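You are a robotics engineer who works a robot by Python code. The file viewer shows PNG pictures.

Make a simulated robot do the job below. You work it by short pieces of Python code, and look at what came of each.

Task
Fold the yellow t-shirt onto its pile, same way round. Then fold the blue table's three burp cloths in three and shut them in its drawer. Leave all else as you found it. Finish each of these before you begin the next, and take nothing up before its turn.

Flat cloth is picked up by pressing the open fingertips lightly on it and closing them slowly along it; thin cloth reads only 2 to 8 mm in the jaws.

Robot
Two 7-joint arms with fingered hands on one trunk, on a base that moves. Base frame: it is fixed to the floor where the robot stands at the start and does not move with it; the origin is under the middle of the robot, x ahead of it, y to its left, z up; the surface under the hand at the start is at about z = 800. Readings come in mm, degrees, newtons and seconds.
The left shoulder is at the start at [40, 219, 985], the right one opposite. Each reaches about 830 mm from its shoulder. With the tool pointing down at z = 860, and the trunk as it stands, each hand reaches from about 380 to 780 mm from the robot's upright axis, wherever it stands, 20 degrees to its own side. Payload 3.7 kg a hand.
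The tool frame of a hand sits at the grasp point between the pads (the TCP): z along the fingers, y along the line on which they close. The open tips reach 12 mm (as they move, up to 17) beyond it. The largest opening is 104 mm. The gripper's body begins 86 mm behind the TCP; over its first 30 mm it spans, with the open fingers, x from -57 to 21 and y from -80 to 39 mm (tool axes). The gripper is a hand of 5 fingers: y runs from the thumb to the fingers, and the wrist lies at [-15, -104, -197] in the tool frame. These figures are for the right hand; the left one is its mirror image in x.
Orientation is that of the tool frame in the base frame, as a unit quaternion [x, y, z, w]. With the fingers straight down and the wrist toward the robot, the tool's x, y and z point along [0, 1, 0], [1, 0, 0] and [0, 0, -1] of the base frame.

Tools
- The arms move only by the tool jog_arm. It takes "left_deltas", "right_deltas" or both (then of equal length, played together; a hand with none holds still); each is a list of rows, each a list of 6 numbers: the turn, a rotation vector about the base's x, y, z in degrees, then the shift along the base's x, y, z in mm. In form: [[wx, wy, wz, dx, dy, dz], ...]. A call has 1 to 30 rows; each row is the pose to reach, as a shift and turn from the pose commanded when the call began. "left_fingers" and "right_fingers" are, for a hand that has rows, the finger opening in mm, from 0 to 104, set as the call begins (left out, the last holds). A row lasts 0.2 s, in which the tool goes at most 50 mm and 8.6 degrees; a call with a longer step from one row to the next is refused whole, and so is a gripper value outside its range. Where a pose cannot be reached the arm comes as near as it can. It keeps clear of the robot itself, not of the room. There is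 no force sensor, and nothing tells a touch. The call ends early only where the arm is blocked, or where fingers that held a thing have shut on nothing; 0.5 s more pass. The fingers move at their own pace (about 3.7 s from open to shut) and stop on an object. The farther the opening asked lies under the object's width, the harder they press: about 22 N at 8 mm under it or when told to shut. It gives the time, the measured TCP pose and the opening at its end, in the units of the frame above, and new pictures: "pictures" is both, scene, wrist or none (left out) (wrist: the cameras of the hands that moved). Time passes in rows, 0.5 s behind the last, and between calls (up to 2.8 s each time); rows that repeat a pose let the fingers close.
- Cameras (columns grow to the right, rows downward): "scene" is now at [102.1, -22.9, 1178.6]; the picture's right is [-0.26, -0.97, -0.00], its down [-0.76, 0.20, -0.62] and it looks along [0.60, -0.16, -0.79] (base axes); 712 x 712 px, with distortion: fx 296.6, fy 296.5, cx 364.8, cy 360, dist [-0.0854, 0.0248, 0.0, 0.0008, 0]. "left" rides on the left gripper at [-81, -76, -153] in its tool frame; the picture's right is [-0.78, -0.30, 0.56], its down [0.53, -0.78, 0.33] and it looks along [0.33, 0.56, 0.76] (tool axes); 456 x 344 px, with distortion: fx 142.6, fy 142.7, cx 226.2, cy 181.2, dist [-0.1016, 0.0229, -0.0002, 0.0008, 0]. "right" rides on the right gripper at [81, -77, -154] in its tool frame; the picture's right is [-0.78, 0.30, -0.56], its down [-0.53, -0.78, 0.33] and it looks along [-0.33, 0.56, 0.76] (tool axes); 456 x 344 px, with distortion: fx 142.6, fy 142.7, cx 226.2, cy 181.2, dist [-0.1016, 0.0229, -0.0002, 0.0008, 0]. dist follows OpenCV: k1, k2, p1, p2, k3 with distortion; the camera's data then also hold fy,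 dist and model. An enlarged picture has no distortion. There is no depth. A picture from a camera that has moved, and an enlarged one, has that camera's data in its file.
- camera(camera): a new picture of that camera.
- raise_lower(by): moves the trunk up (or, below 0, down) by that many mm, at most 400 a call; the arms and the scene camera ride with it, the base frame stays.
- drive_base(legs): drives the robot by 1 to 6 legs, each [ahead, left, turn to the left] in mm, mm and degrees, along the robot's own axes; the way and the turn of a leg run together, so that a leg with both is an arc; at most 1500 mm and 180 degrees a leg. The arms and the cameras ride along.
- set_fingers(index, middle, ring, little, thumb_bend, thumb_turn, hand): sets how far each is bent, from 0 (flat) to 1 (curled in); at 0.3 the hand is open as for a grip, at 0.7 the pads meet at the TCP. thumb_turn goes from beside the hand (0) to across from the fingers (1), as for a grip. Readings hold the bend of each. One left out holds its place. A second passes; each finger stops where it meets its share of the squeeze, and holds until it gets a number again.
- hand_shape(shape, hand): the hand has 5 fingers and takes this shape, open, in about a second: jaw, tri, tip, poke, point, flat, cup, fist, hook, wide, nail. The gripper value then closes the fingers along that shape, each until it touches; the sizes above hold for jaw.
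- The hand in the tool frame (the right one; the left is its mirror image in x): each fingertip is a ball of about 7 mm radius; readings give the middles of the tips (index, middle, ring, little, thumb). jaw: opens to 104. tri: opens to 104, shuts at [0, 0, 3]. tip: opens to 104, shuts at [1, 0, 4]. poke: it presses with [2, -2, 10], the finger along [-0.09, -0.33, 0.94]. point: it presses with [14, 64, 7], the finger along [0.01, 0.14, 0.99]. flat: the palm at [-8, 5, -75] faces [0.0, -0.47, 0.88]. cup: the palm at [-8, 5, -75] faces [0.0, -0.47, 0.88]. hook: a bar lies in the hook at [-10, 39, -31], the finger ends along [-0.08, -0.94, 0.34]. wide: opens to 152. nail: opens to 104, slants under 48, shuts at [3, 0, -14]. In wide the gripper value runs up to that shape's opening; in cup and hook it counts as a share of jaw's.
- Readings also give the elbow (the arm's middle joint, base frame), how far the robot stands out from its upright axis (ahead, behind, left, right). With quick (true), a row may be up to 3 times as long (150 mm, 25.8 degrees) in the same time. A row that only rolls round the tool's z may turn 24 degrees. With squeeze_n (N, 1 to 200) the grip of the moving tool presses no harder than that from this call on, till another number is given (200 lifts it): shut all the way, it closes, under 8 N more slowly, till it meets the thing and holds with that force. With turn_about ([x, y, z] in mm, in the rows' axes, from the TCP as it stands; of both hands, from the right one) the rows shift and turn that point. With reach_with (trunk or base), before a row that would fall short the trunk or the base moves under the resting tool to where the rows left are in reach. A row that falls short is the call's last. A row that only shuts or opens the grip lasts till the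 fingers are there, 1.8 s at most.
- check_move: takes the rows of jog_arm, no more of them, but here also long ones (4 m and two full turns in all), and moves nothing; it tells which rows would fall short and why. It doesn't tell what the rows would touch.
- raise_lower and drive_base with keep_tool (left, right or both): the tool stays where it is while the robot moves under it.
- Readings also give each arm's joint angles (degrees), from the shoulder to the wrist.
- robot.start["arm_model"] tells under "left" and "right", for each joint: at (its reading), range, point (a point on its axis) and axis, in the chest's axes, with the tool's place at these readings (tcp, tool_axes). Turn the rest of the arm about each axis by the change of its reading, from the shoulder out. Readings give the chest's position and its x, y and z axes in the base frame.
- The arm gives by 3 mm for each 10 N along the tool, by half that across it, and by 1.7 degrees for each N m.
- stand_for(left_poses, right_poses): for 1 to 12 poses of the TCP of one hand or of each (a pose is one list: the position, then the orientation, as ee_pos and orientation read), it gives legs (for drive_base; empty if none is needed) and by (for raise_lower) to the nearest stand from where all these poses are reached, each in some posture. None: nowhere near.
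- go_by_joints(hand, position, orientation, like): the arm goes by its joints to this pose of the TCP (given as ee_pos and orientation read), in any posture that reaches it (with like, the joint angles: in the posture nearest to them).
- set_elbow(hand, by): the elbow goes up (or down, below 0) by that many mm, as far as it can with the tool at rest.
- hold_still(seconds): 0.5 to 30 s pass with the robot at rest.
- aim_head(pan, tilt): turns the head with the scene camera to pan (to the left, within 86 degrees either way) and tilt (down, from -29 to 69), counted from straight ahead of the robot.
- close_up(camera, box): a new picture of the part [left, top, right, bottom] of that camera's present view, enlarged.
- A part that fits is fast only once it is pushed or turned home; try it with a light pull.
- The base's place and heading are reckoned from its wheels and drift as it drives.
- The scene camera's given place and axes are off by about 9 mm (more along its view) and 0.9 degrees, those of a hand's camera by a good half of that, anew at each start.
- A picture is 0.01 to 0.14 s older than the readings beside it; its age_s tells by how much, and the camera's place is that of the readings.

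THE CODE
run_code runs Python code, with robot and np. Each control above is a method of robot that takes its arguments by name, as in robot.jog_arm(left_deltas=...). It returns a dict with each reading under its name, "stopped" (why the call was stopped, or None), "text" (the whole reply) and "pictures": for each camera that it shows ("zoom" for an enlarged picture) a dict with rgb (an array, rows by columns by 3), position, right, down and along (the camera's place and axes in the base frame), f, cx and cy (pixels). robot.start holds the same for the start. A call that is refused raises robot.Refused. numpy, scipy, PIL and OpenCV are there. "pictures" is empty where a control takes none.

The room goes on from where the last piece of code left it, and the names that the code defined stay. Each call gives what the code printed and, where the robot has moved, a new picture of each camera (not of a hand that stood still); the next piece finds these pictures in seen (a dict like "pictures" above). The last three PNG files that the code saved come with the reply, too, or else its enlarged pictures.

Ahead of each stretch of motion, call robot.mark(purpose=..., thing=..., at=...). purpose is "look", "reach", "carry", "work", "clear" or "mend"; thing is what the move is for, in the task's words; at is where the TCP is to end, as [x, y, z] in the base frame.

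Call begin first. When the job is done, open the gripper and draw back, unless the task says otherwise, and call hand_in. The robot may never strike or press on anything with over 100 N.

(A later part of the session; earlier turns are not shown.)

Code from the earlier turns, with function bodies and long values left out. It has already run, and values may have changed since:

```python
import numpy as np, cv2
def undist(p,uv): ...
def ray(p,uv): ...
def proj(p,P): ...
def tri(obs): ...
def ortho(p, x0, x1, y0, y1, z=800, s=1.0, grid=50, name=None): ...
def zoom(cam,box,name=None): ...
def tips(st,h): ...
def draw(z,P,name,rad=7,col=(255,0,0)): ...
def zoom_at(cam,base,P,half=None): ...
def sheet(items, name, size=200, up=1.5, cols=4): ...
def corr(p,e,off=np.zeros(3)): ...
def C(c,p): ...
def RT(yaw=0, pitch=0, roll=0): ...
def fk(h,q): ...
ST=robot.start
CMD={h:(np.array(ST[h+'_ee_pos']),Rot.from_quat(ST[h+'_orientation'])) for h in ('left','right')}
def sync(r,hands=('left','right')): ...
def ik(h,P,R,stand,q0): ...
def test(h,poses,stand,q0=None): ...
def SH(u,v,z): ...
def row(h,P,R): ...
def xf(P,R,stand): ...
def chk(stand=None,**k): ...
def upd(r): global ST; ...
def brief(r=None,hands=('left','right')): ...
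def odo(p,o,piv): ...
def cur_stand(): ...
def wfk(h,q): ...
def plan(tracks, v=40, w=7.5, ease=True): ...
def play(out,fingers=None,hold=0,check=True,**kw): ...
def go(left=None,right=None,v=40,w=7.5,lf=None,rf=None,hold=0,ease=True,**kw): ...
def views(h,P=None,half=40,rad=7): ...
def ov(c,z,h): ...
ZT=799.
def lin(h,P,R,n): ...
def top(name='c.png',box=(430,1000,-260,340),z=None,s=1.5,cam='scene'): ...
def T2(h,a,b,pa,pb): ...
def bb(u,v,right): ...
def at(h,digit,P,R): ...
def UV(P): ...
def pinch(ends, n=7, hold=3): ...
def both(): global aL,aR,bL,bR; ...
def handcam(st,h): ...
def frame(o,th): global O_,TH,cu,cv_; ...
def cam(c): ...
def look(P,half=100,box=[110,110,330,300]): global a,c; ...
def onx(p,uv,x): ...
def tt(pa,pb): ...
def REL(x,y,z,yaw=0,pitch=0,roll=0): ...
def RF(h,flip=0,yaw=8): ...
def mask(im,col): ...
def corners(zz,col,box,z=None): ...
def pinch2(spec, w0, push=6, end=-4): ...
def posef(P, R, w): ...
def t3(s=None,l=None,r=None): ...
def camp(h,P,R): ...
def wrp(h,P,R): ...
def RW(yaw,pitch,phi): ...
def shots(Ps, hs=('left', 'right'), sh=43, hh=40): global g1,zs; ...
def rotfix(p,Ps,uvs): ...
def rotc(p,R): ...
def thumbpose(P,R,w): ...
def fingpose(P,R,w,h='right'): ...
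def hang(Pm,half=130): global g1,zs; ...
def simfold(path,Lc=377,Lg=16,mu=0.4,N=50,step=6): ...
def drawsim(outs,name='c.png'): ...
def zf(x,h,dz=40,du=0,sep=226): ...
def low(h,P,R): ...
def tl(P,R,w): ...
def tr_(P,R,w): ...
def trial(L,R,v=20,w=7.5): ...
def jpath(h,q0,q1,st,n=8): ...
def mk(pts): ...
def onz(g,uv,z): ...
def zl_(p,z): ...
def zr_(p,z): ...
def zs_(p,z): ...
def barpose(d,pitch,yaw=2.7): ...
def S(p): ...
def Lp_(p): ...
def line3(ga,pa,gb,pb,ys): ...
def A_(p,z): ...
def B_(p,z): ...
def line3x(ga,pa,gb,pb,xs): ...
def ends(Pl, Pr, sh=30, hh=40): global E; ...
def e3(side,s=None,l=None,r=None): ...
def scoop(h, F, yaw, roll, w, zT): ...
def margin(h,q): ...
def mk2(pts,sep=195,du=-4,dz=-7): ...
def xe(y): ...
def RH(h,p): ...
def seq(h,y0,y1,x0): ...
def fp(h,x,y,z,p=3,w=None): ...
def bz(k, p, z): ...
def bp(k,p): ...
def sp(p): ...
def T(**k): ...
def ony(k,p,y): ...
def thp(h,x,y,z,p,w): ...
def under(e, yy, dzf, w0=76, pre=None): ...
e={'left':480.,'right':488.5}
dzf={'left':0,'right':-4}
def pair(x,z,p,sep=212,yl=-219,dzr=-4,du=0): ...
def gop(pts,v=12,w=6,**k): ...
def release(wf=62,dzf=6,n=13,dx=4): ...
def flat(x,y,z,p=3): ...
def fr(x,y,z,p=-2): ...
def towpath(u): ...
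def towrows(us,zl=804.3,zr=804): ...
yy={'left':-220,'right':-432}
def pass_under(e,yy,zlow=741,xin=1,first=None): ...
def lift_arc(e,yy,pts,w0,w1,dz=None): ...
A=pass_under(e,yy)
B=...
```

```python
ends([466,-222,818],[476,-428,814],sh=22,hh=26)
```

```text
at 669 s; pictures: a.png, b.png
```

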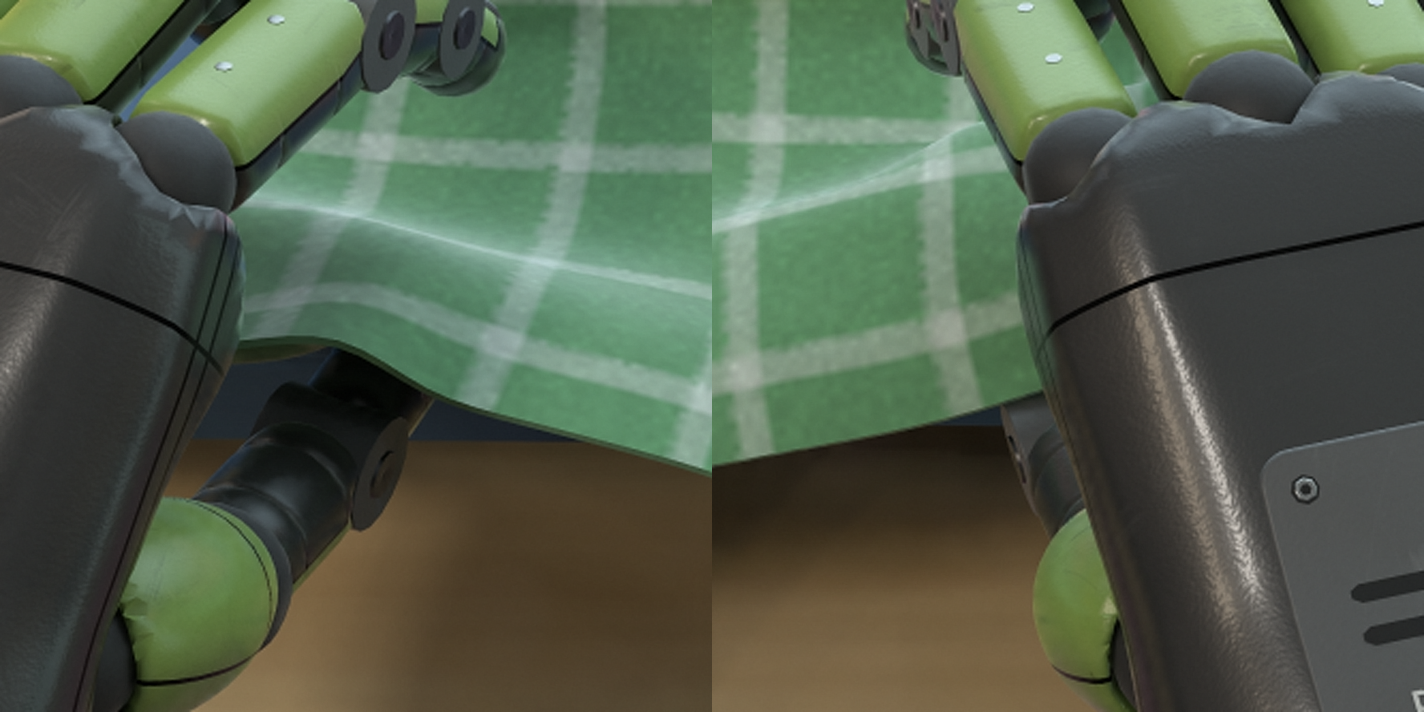

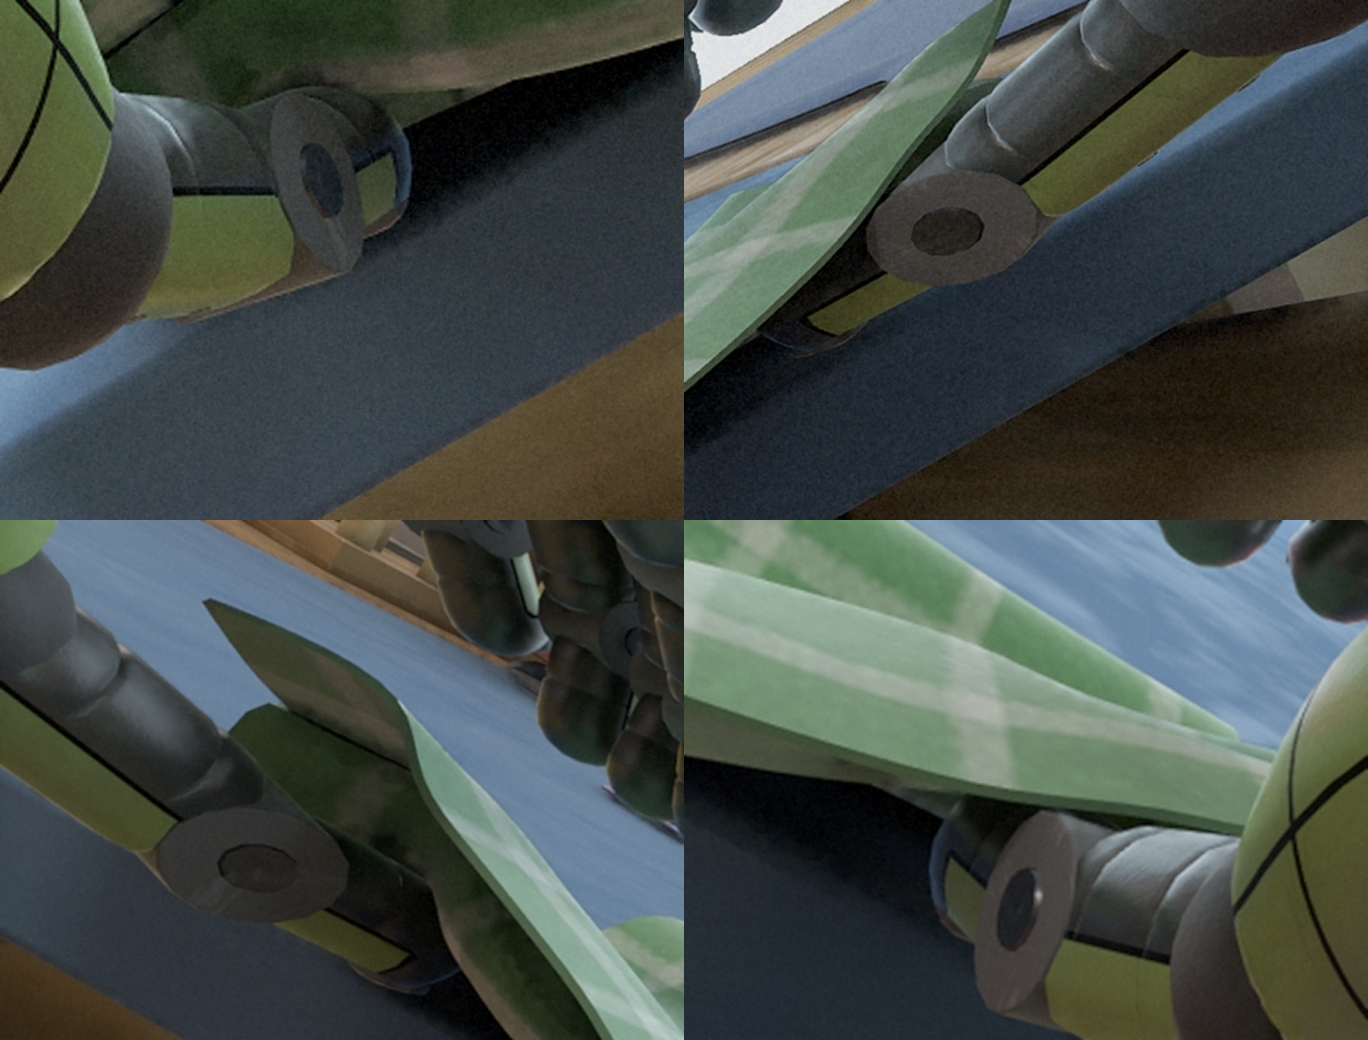

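```python
pts=[(-4,812,51),(-1,812,49.5),(1,812,48),(1,813,47),(1,814,46),(0,815,46),(0,816,46),(0,816,46),(0,816,46)]
out={h:[thp(h,e[h]+x,yy[h],z+dzf[h],p,max(5,32-5.2*(k+0.7))) for k,(x,z,p) in enumerate(pts)] for h in e}
play(out,{'left':0,'right':0})
brief(); print(tips(ST,'left').round(1)); print(tips(ST,'right').round(1))
ends([474,-220,822],[483,-428,818],sh=36,hh=38)
```

```text
t 670.6 base [64.8, -411.6, 2.9] chest [66.9, -413.0, 1133.6]
left [ 485.1 -220.9  823. ] d [ 0.2 -0.5 -1.4] w 0.0 q [ 25.  62. -77. 126. -55. -55. 110.] elb [154.  82. 987.]
right [ 494.8 -431.9  820.1] d [ 1.4 -0.8 -0.3] w 0.0 q [ 15.  35. -66. 122. -52. -58.  83.] elb [ 205. -792.  874.]
[[ 490.6 -227.9  823.5]
 [ 492.8 -209.9  821.6]
 [ 490.3 -192.8  821. ]
 [ 485.3 -176.3  828.7]
 [ 481.2 -219.7  813.3]]
[[ 498.5 -425.6  820.5]
 [ 502.7 -442.7  818. ]
 [ 503.8 -458.3  818. ]
 [ 499.6 -475.3  827.4]
 [ 490.5 -432.7  810.3]]
at 671 s; pictures: scene, right, left, a.png, b.png
```

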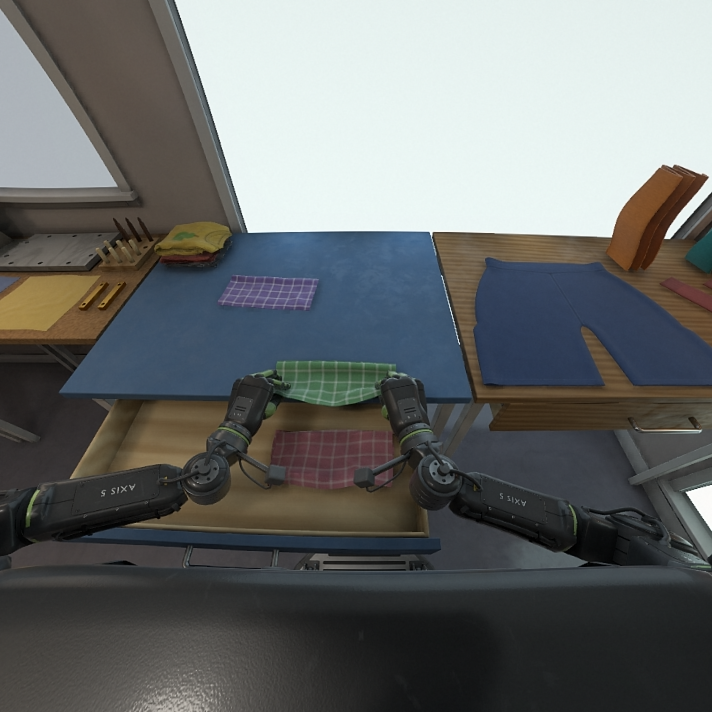

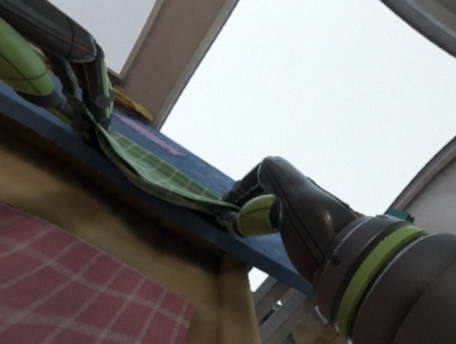

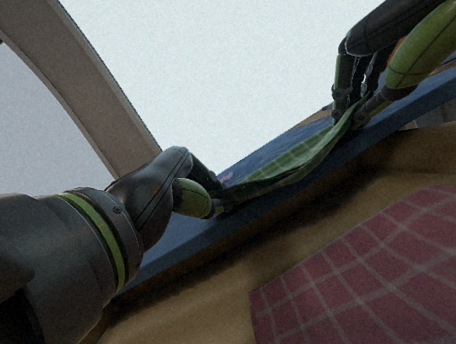

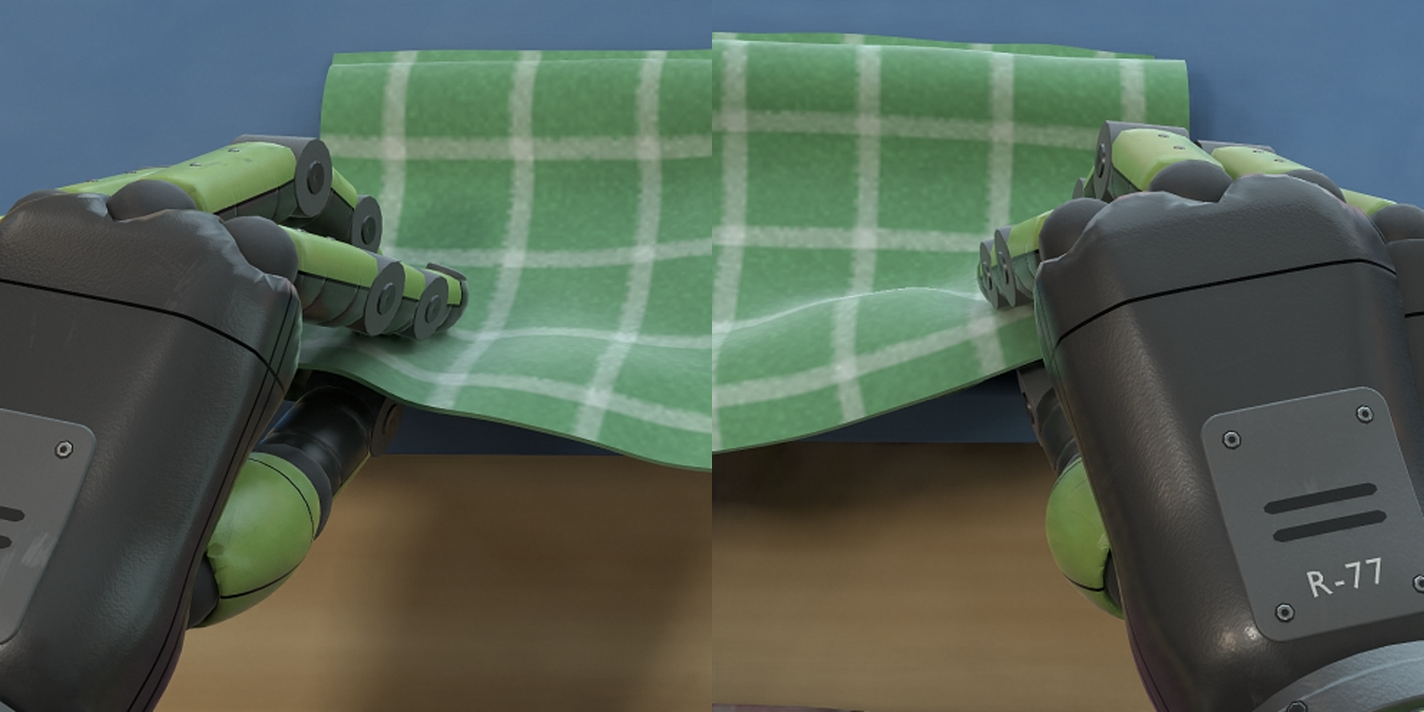

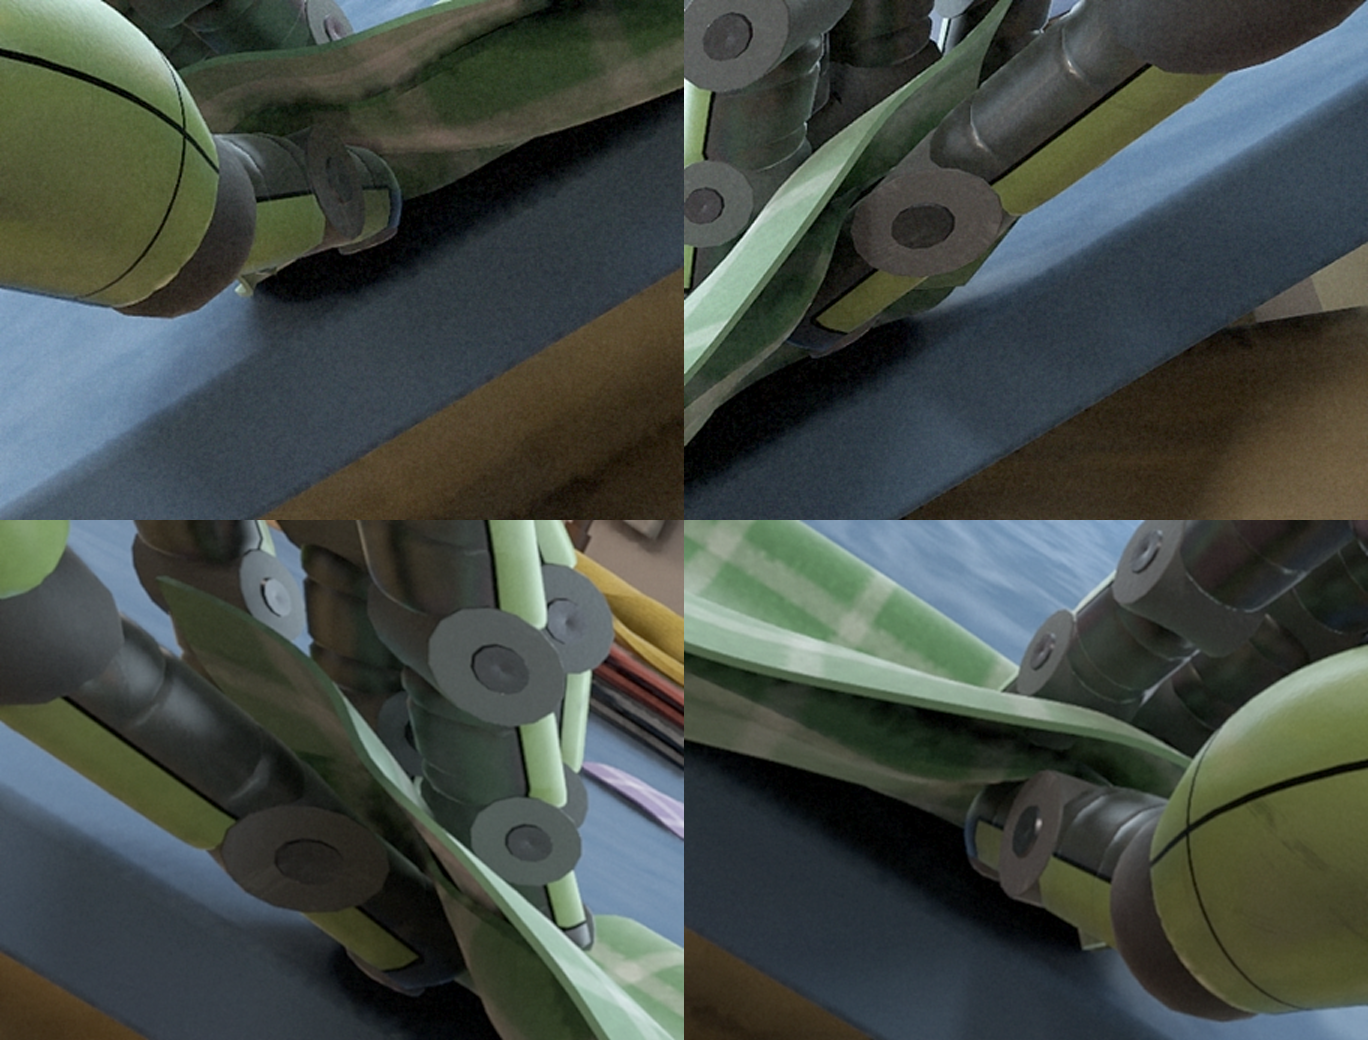

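```python
robot.mark(purpose='carry',thing='green burp cloth',at=[362,-219,732])
gop([(462,819,42),(440,801,35),(426,778,29),(414,762,25)],du=-2,sep=212)
brief()
ends([425,-215,745],[432,-425,742],sh=45,hh=60)
hang([430,-320,740],90)
```

```text
t 673.2 base [64.8, -411.6, 2.9] chest [66.6, -413.2, 1133.2]
left [ 414.7 -219.5  760.6] d [ 0.7 -0.5 -1.4] w 0.0 q [ 24.  65. -81. 132. -34. -55.  98.] elb [143.  90. 998.]
right [ 423.3 -431.3  756.9] d [ 1.3 -0.4 -1.1] w 0.0 q [ 12.  34. -69. 127. -33. -68.  73.] elb [ 189. -788.  867.]
at 673 s; pictures: scene, right, left, b.png, a.png
```

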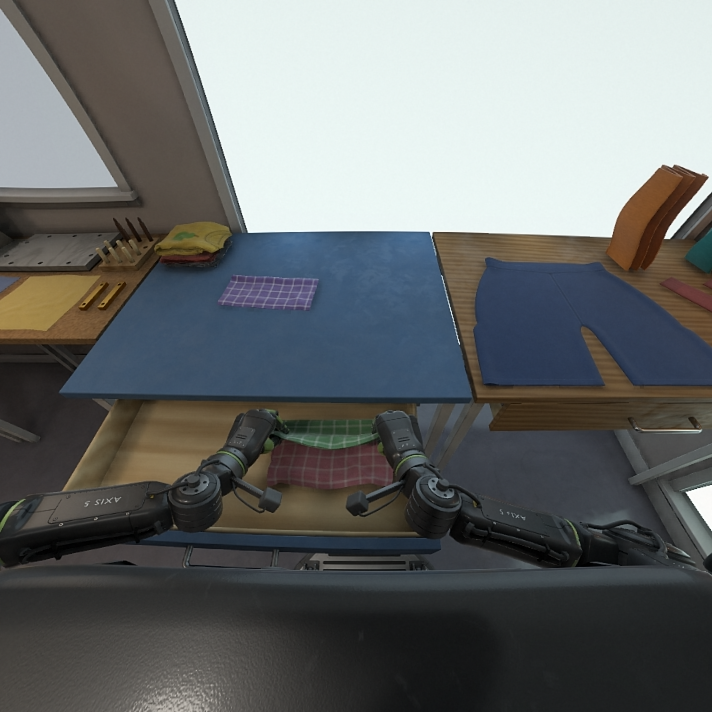

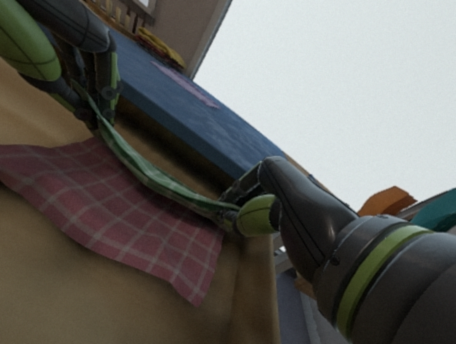

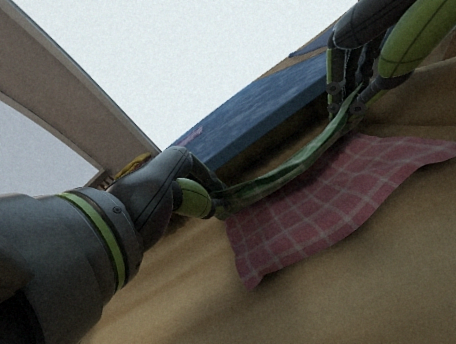

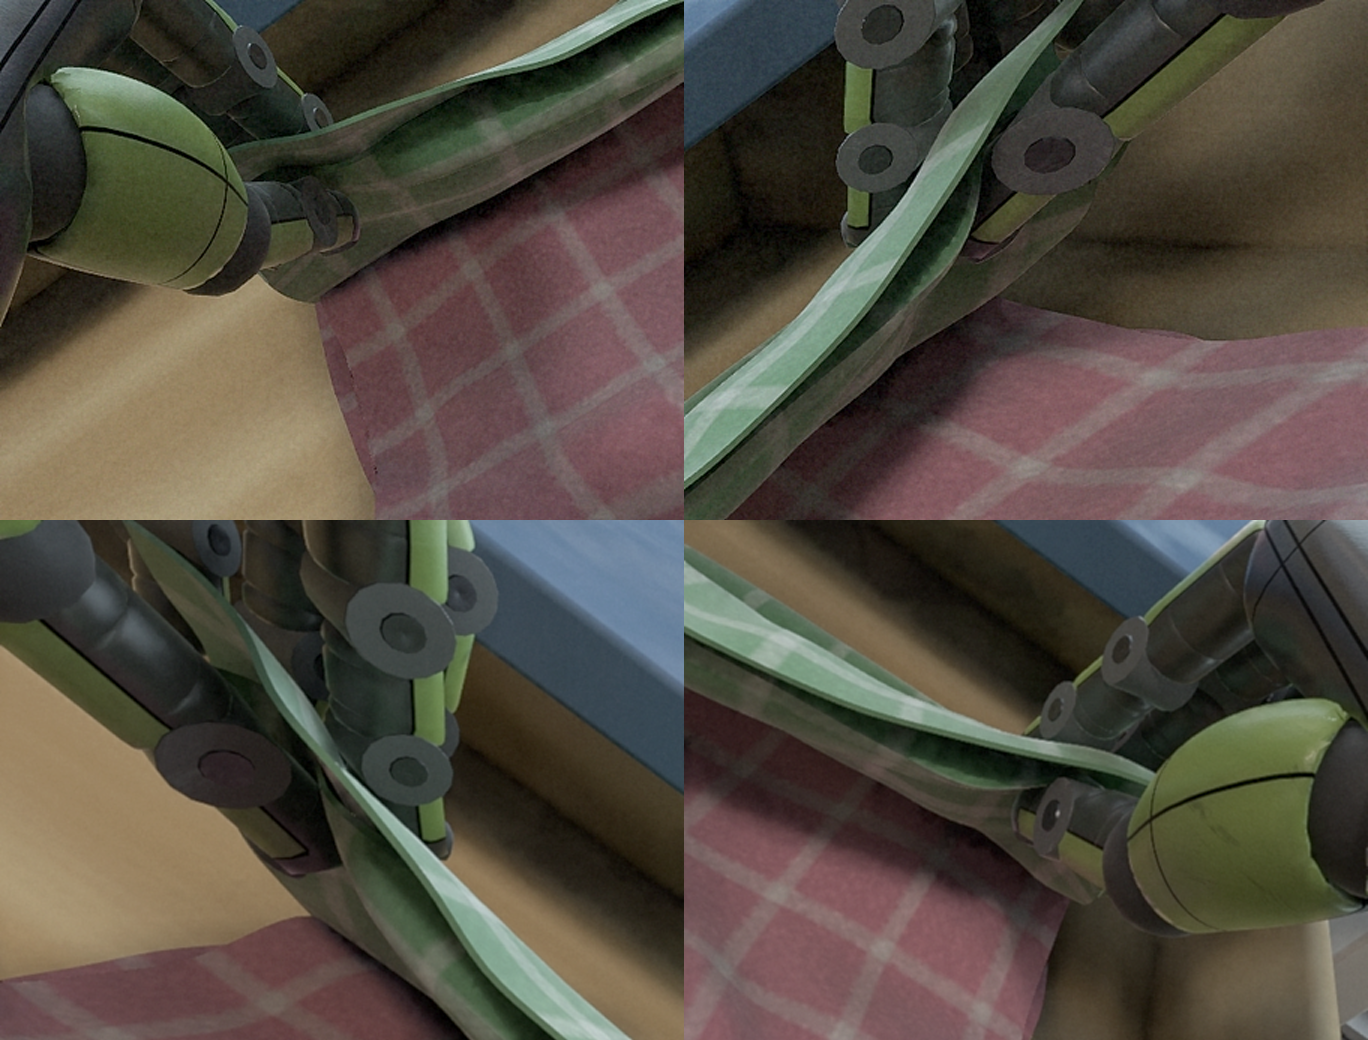

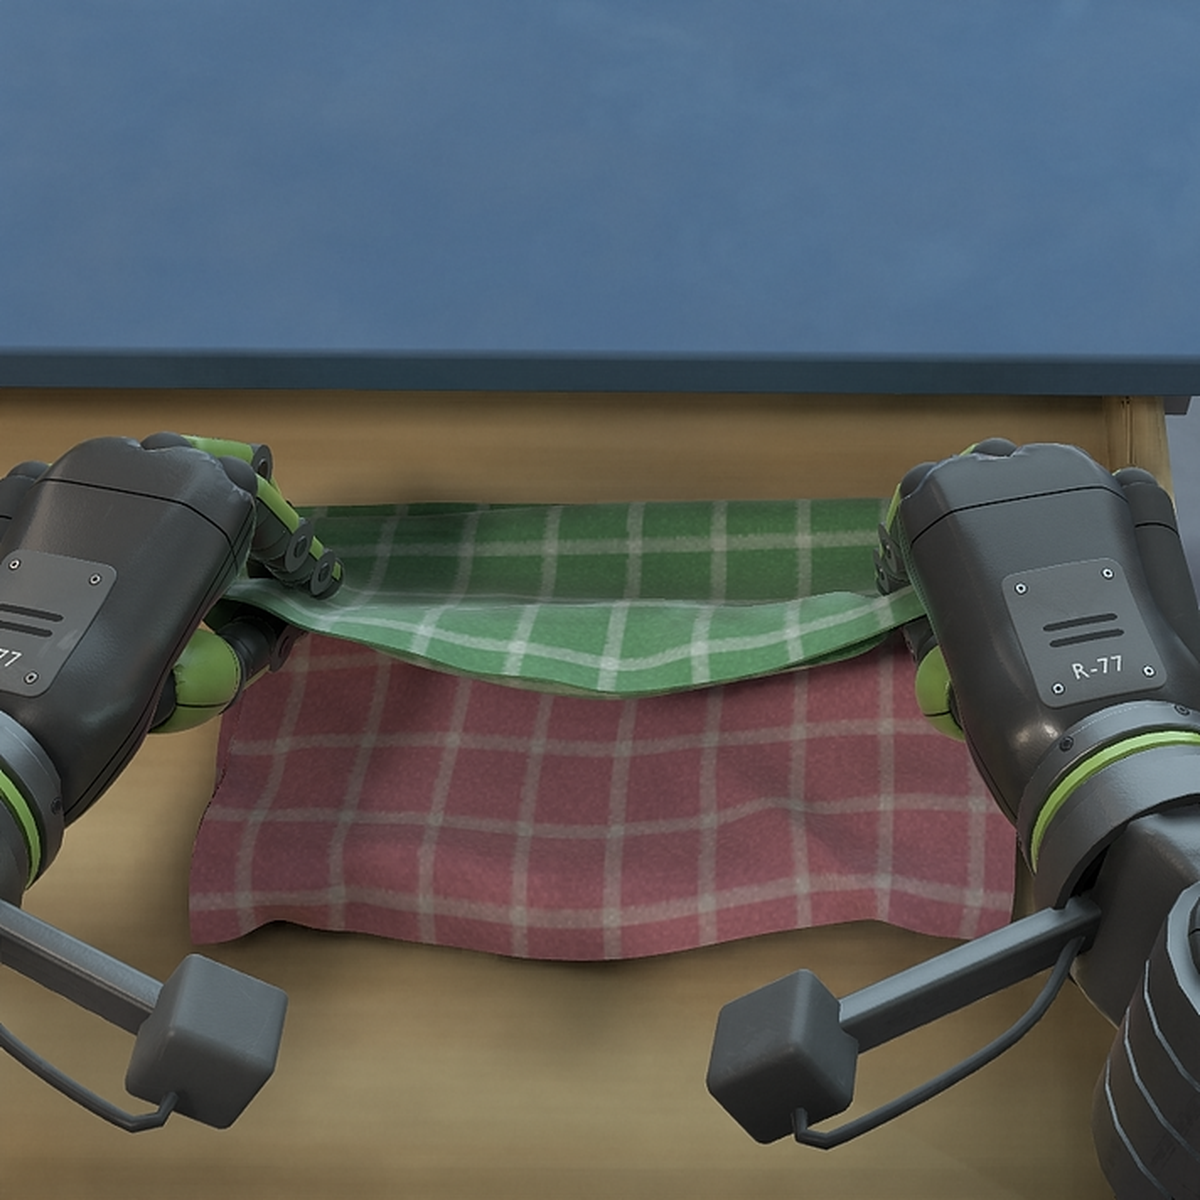

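```python
print(np.round(zs_((600,503),700)))
gop([(392,748,21),(375,738,19),(366,733,18)],du=-2,sep=212,v=11)
brief(); print(tips(ST,'left').round(1)); print(tips(ST,'right').round(1))
ends([360,-220,722],[368,-425,720],sh=45,hh=55)
hang([400,-320,710],80)
```

```text
[ 479. -307.  700.]
t 675.3 base [64.8, -411.6, 2.9] chest [66.4, -413.0, 1133.9]
left [ 366.5 -219.6  732.1] d [ 0.5 -0.6 -0.9] w 0.0 q [ 21.  66. -85. 134. -32. -58.  97.] elb [133.  91. 998.]
right [ 375.4 -431.4  728.7] d [ 1.4 -0.5 -0.3] w 0.0 q [  7.  33. -71. 128. -33. -71.  72.] elb [ 165. -786.  861.]
[[ 369.6 -227.5  729.3]
 [ 372.8 -208.4  727.9]
 [ 370.7 -191.3  729.5]
 [ 370.1 -175.4  739.6]
 [ 358.6 -217.9  725.4]]
[[ 379.3 -423.   725.5]
 [ 380.8 -442.5  723.4]
 [ 383.1 -458.   725.5]
 [ 384.1 -473.9  737.3]
 [ 368.3 -431.5  723.5]]
at 675 s; pictures: scene, right, left, b.png, a.png
```

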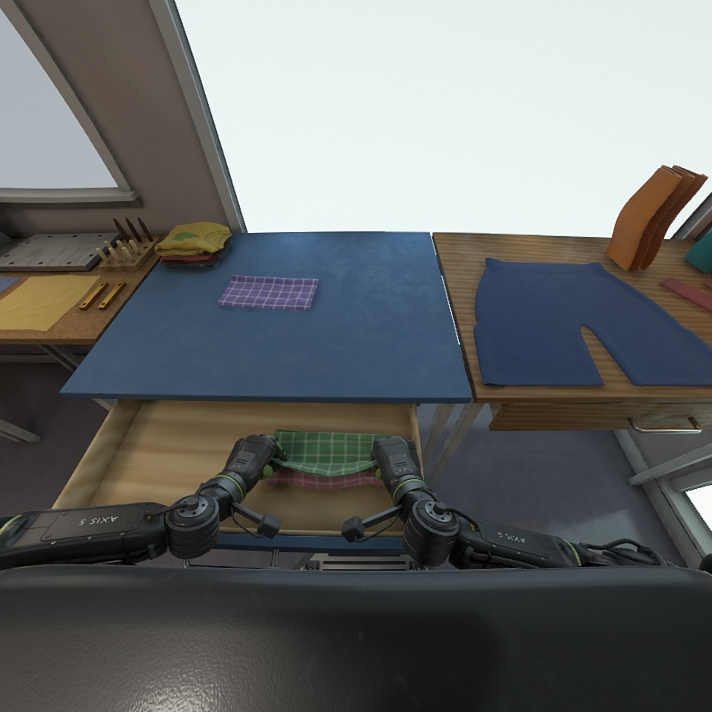

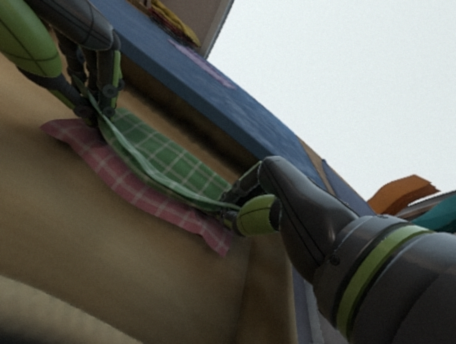

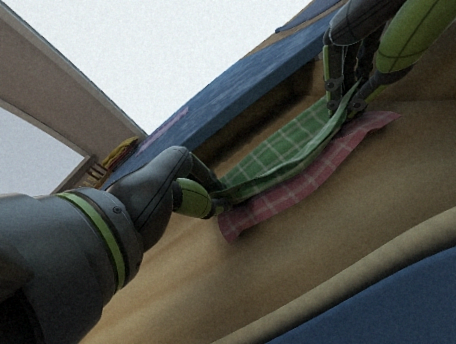

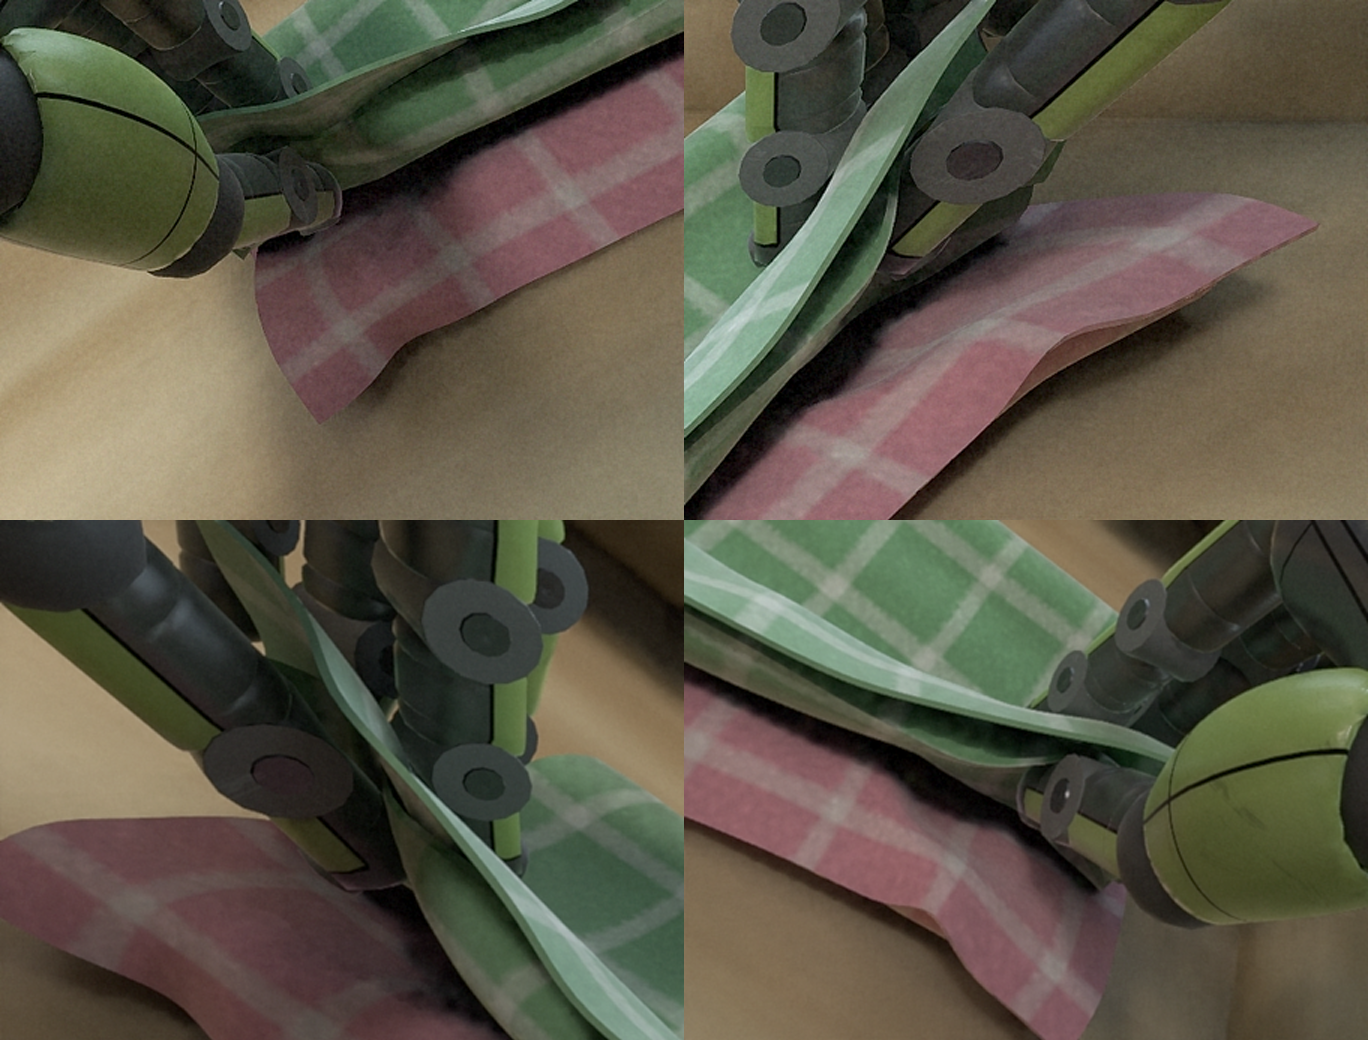

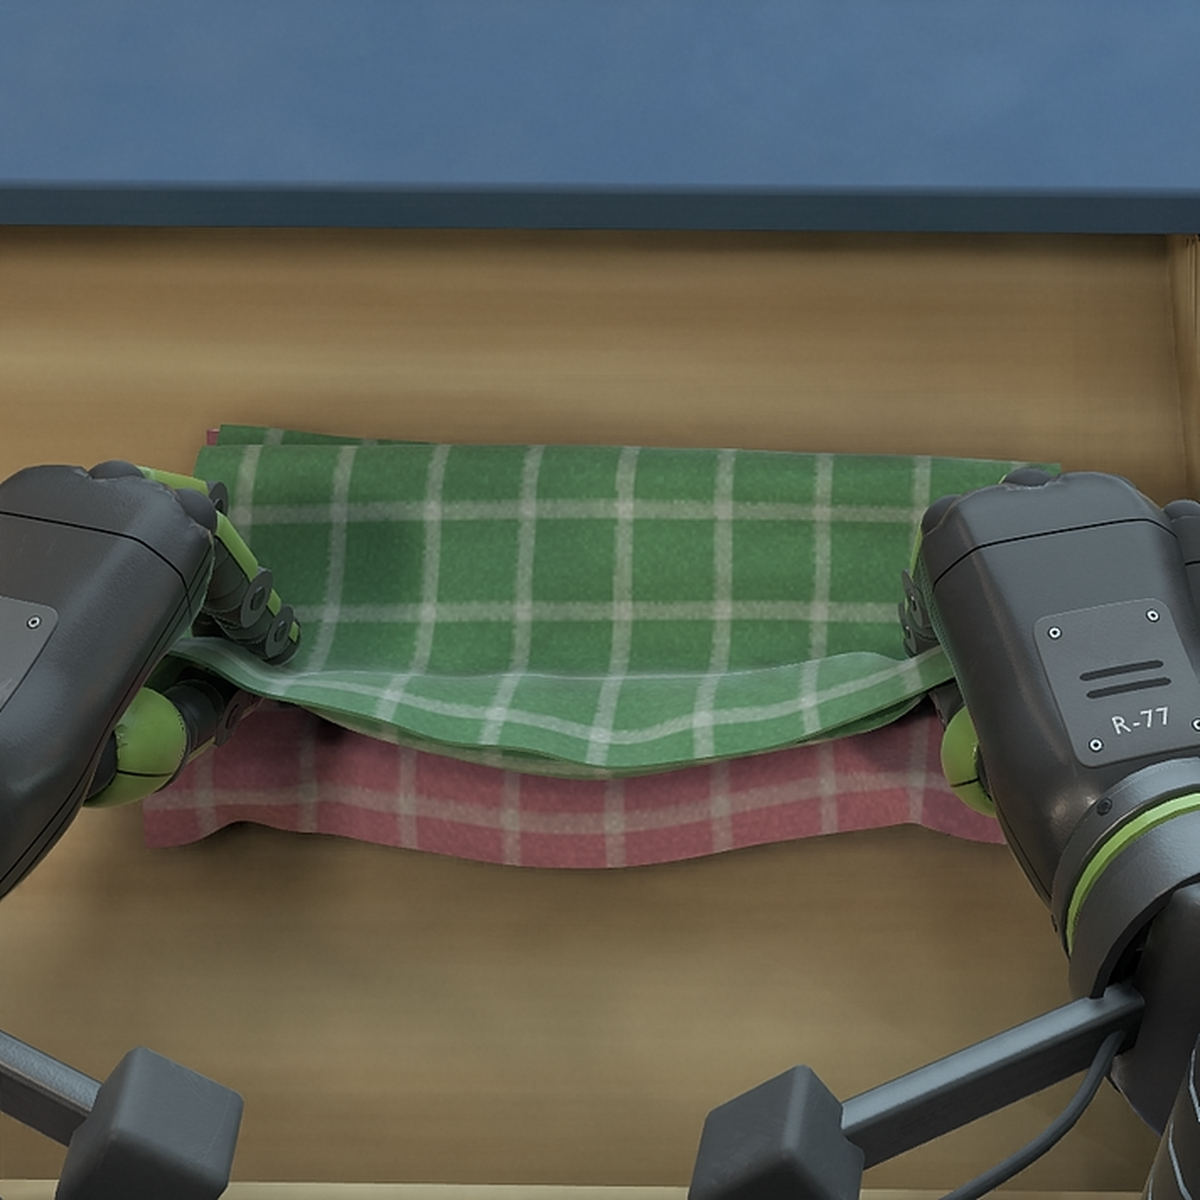

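```python
def release(wf=62,dzf=6,n=13,dx=4,dzt=0):
    out={}
    for h in ('left','right'):
        P,R=CMD[h]; F=P+R.apply([0,7,4]); Tz=(P+R.apply([0,-7,2.3]))[2]
        p0=np.degrees(np.arcsin(R.apply([0,1,0])[2])); L=[]
        for k in range(n):
            w=min(wf,max(0,5.2*(k+0.2))); s=(k+1)/n; u=min(1,(k+1)/3)
            f=F+[dx*s,0,dzt*u+dzf*min(1,2*s)]
            p=min(p0,np.degrees(np.arcsin((f[2]-Tz-dzt*u+2+1.7)/(w+14))))
            Rk=RH(h,p); L.append((f-Rk.apply([0,w/2+7,4]),Rk))
        out[h]=L
    return out
robot.mark(purpose='clear',thing='green burp cloth',at=[345,-216,738])
out=release(wf=58,dzf=7,n=12,dx=8,dzt=5)
play(out,{'left':58,'right':58})
brief(); print(tips(ST,'left').round(1)); print(tips(ST,'right').round(1))
ends([345,-220,718],[353,-425,716],sh=45,hh=55)
hang([390,-320,710],80)
```

```text
t 678.1 base [64.8, -411.6, 2.9] chest [66.2, -413.1, 1133.2]
left [ 346.2 -215.9  740.1] d [ 0.2 -0.3 -0.5] w 58.2 q [ 23.  69. -84. 139. -20. -59.  91.] elb [ 134.   98. 1011.]
right [ 355.6 -438.1  736. ] d [ 1.1 -0.9 -0.6] w 58.2 q [  8.  33. -70. 133. -23. -79.  68.] elb [ 172. -786.  862.]
[[ 380.6 -226.6  744.7]
 [ 383.8 -209.3  741.7]
 [ 386.6 -193.4  744.3]
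 [ 388.4 -176.1  755.3]
 [ 310.5 -212.6  730.7]]
[[ 389.4 -423.7  739.7]
 [ 393.2 -440.6  738.5]
 [ 398.  -455.9  740.4]
 [ 401.5 -472.9  751.7]
 [ 320.2 -446.5  726.3]]
at 678 s; pictures: scene, right, left, b.png, a.png
```

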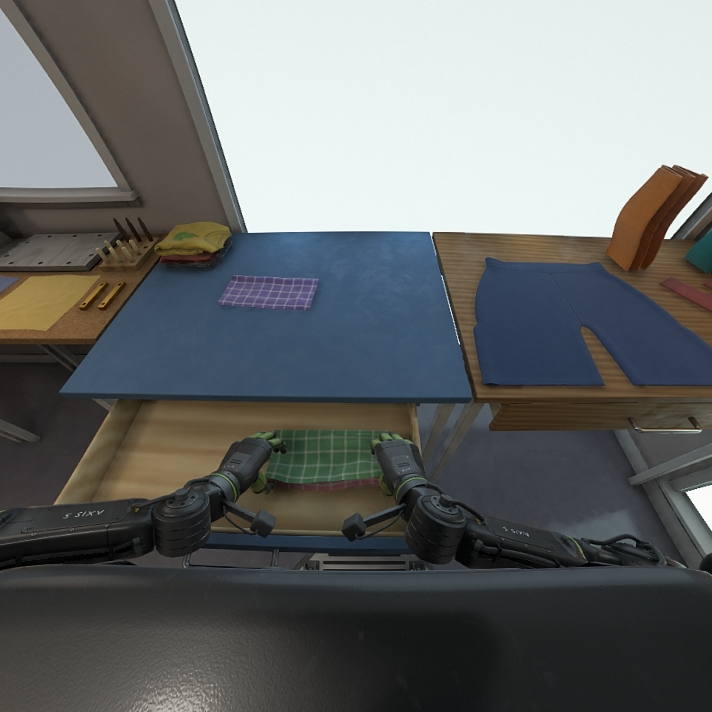

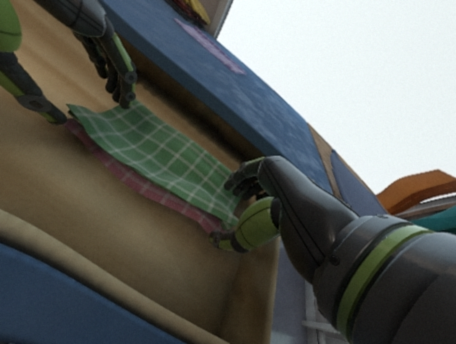

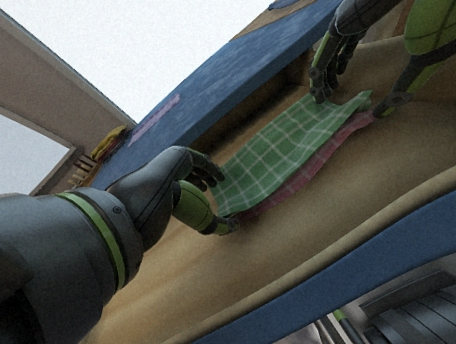

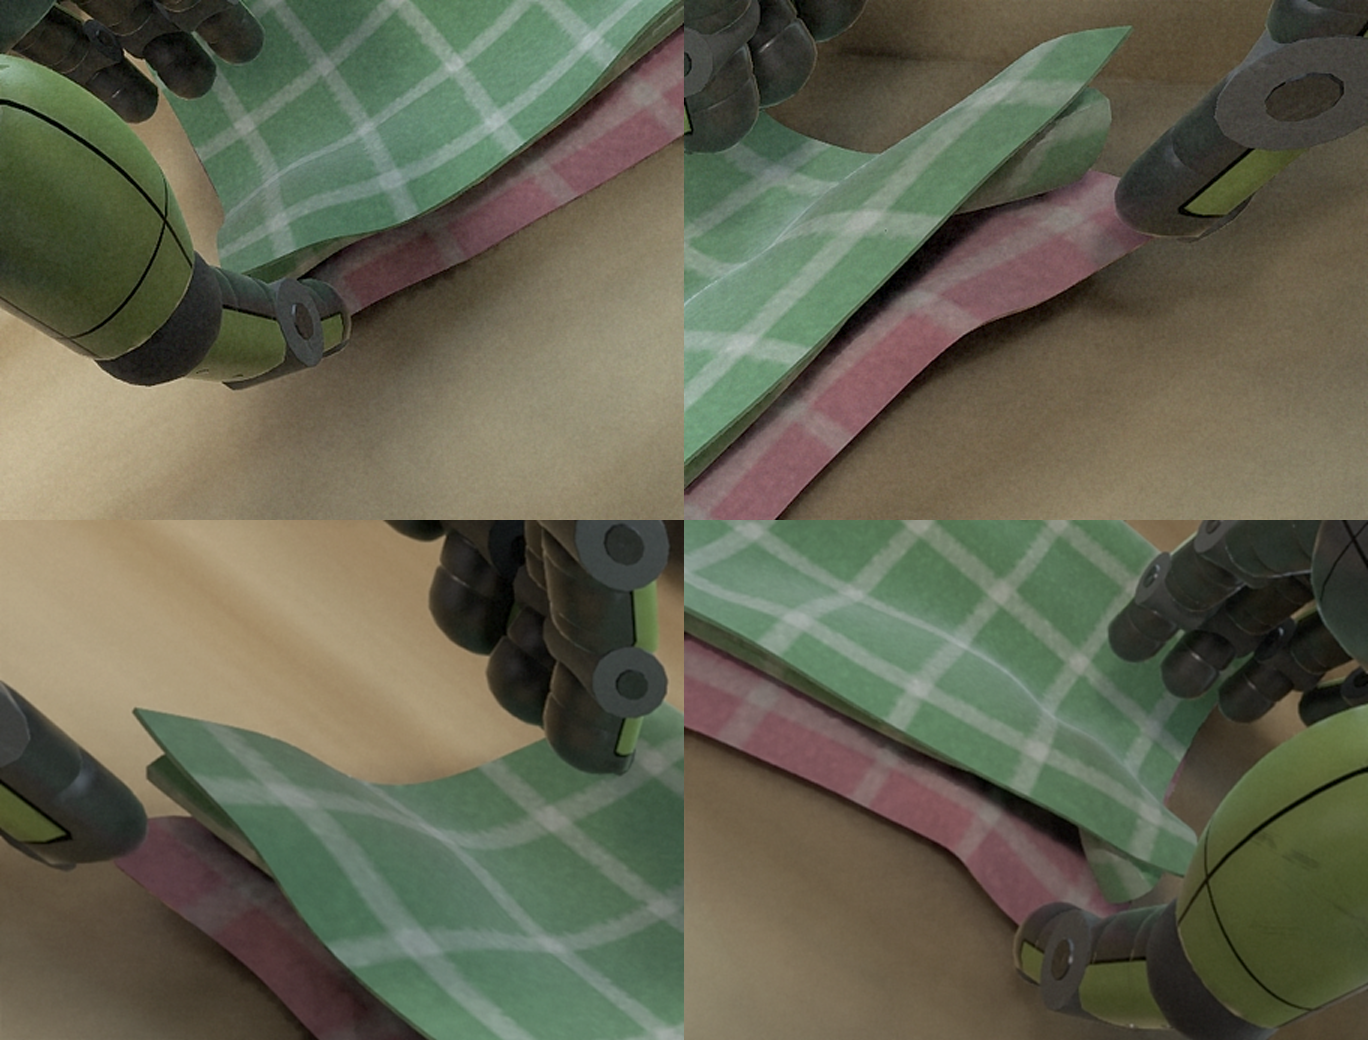

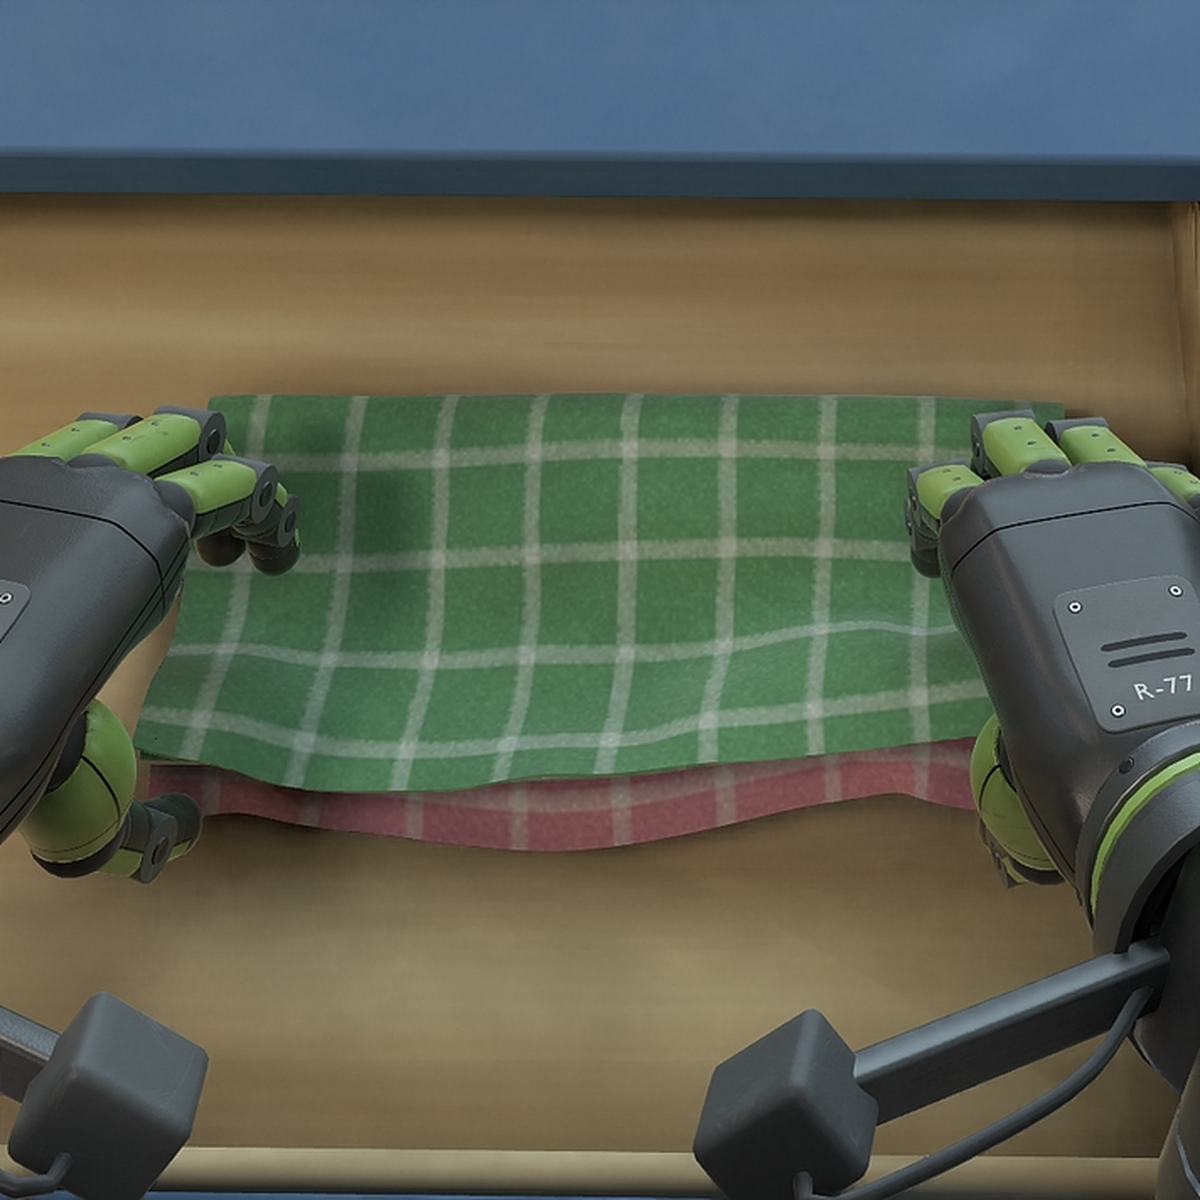

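```python
print('L corner',tri(TT(rl=(135,710),s=(135,748))))
print('L s1c1',tri(TT(rl=(275,793),ll=(282,238),s=(202,720))))
print('L s2c2',tri(TT(rl=(470,850),ll=(348,150) if False else (352,148),s=(328,660))))
print('L s3c2',tri(TT(rl=(640,925),ll=(322,75),s=(343,560))))
print('L pink',tri(TT(ll=(445,240),s=(410,805))))
print('R s1c8',tri(TT(lr=(868,225),rr=(1035,752),s=(920,697))))
print('R s1c9',tri(TT(lr=(1040,88),rr=(1143,832))))
print('R pink s1c8',tri(TT(lr=(925,303),rr=(990,817),s=(920,760))))
print('thumb L',tri(TT(rl=(100,820),ll=(325,315),s=(175,820))),tips(ST,'left')[4])
```

```text
L corner (array([ 334.6, -194.6,  714.8]), [1.0, 1.0])
L s1c1 (array([ 344.7, -208.8,  710. ]), [1.7, 2.8, 1.2])
L s2c2 (array([ 358.9, -237.4,  712.8]), [2.7, 3.6, 5.8])
L s3c2 (array([ 401.7, -233.6,  685. ]), [6.4, 6.6, 0.6])
L pink (array([ 336.2, -251.8,  676.8]), [14.0, 14.0])
R s1c8 (array([ 356.9, -415.3,  724.3]), [1.9, 2.7, 1.5])
R s1c9 (array([ 356.5, -447.6,  728. ]), [1.6, 1.6])
R pink s1c8 (array([ 344.8, -416.5,  709.9]), [2.1, 3.2, 2.2])
thumb L (array([ 318.7, -210.3,  711.2]), [1.5, 2.6, 2.7]) [ 310.5 -212.6  730.7]
at 678 s; pictures: none, as the robot has not moved
```

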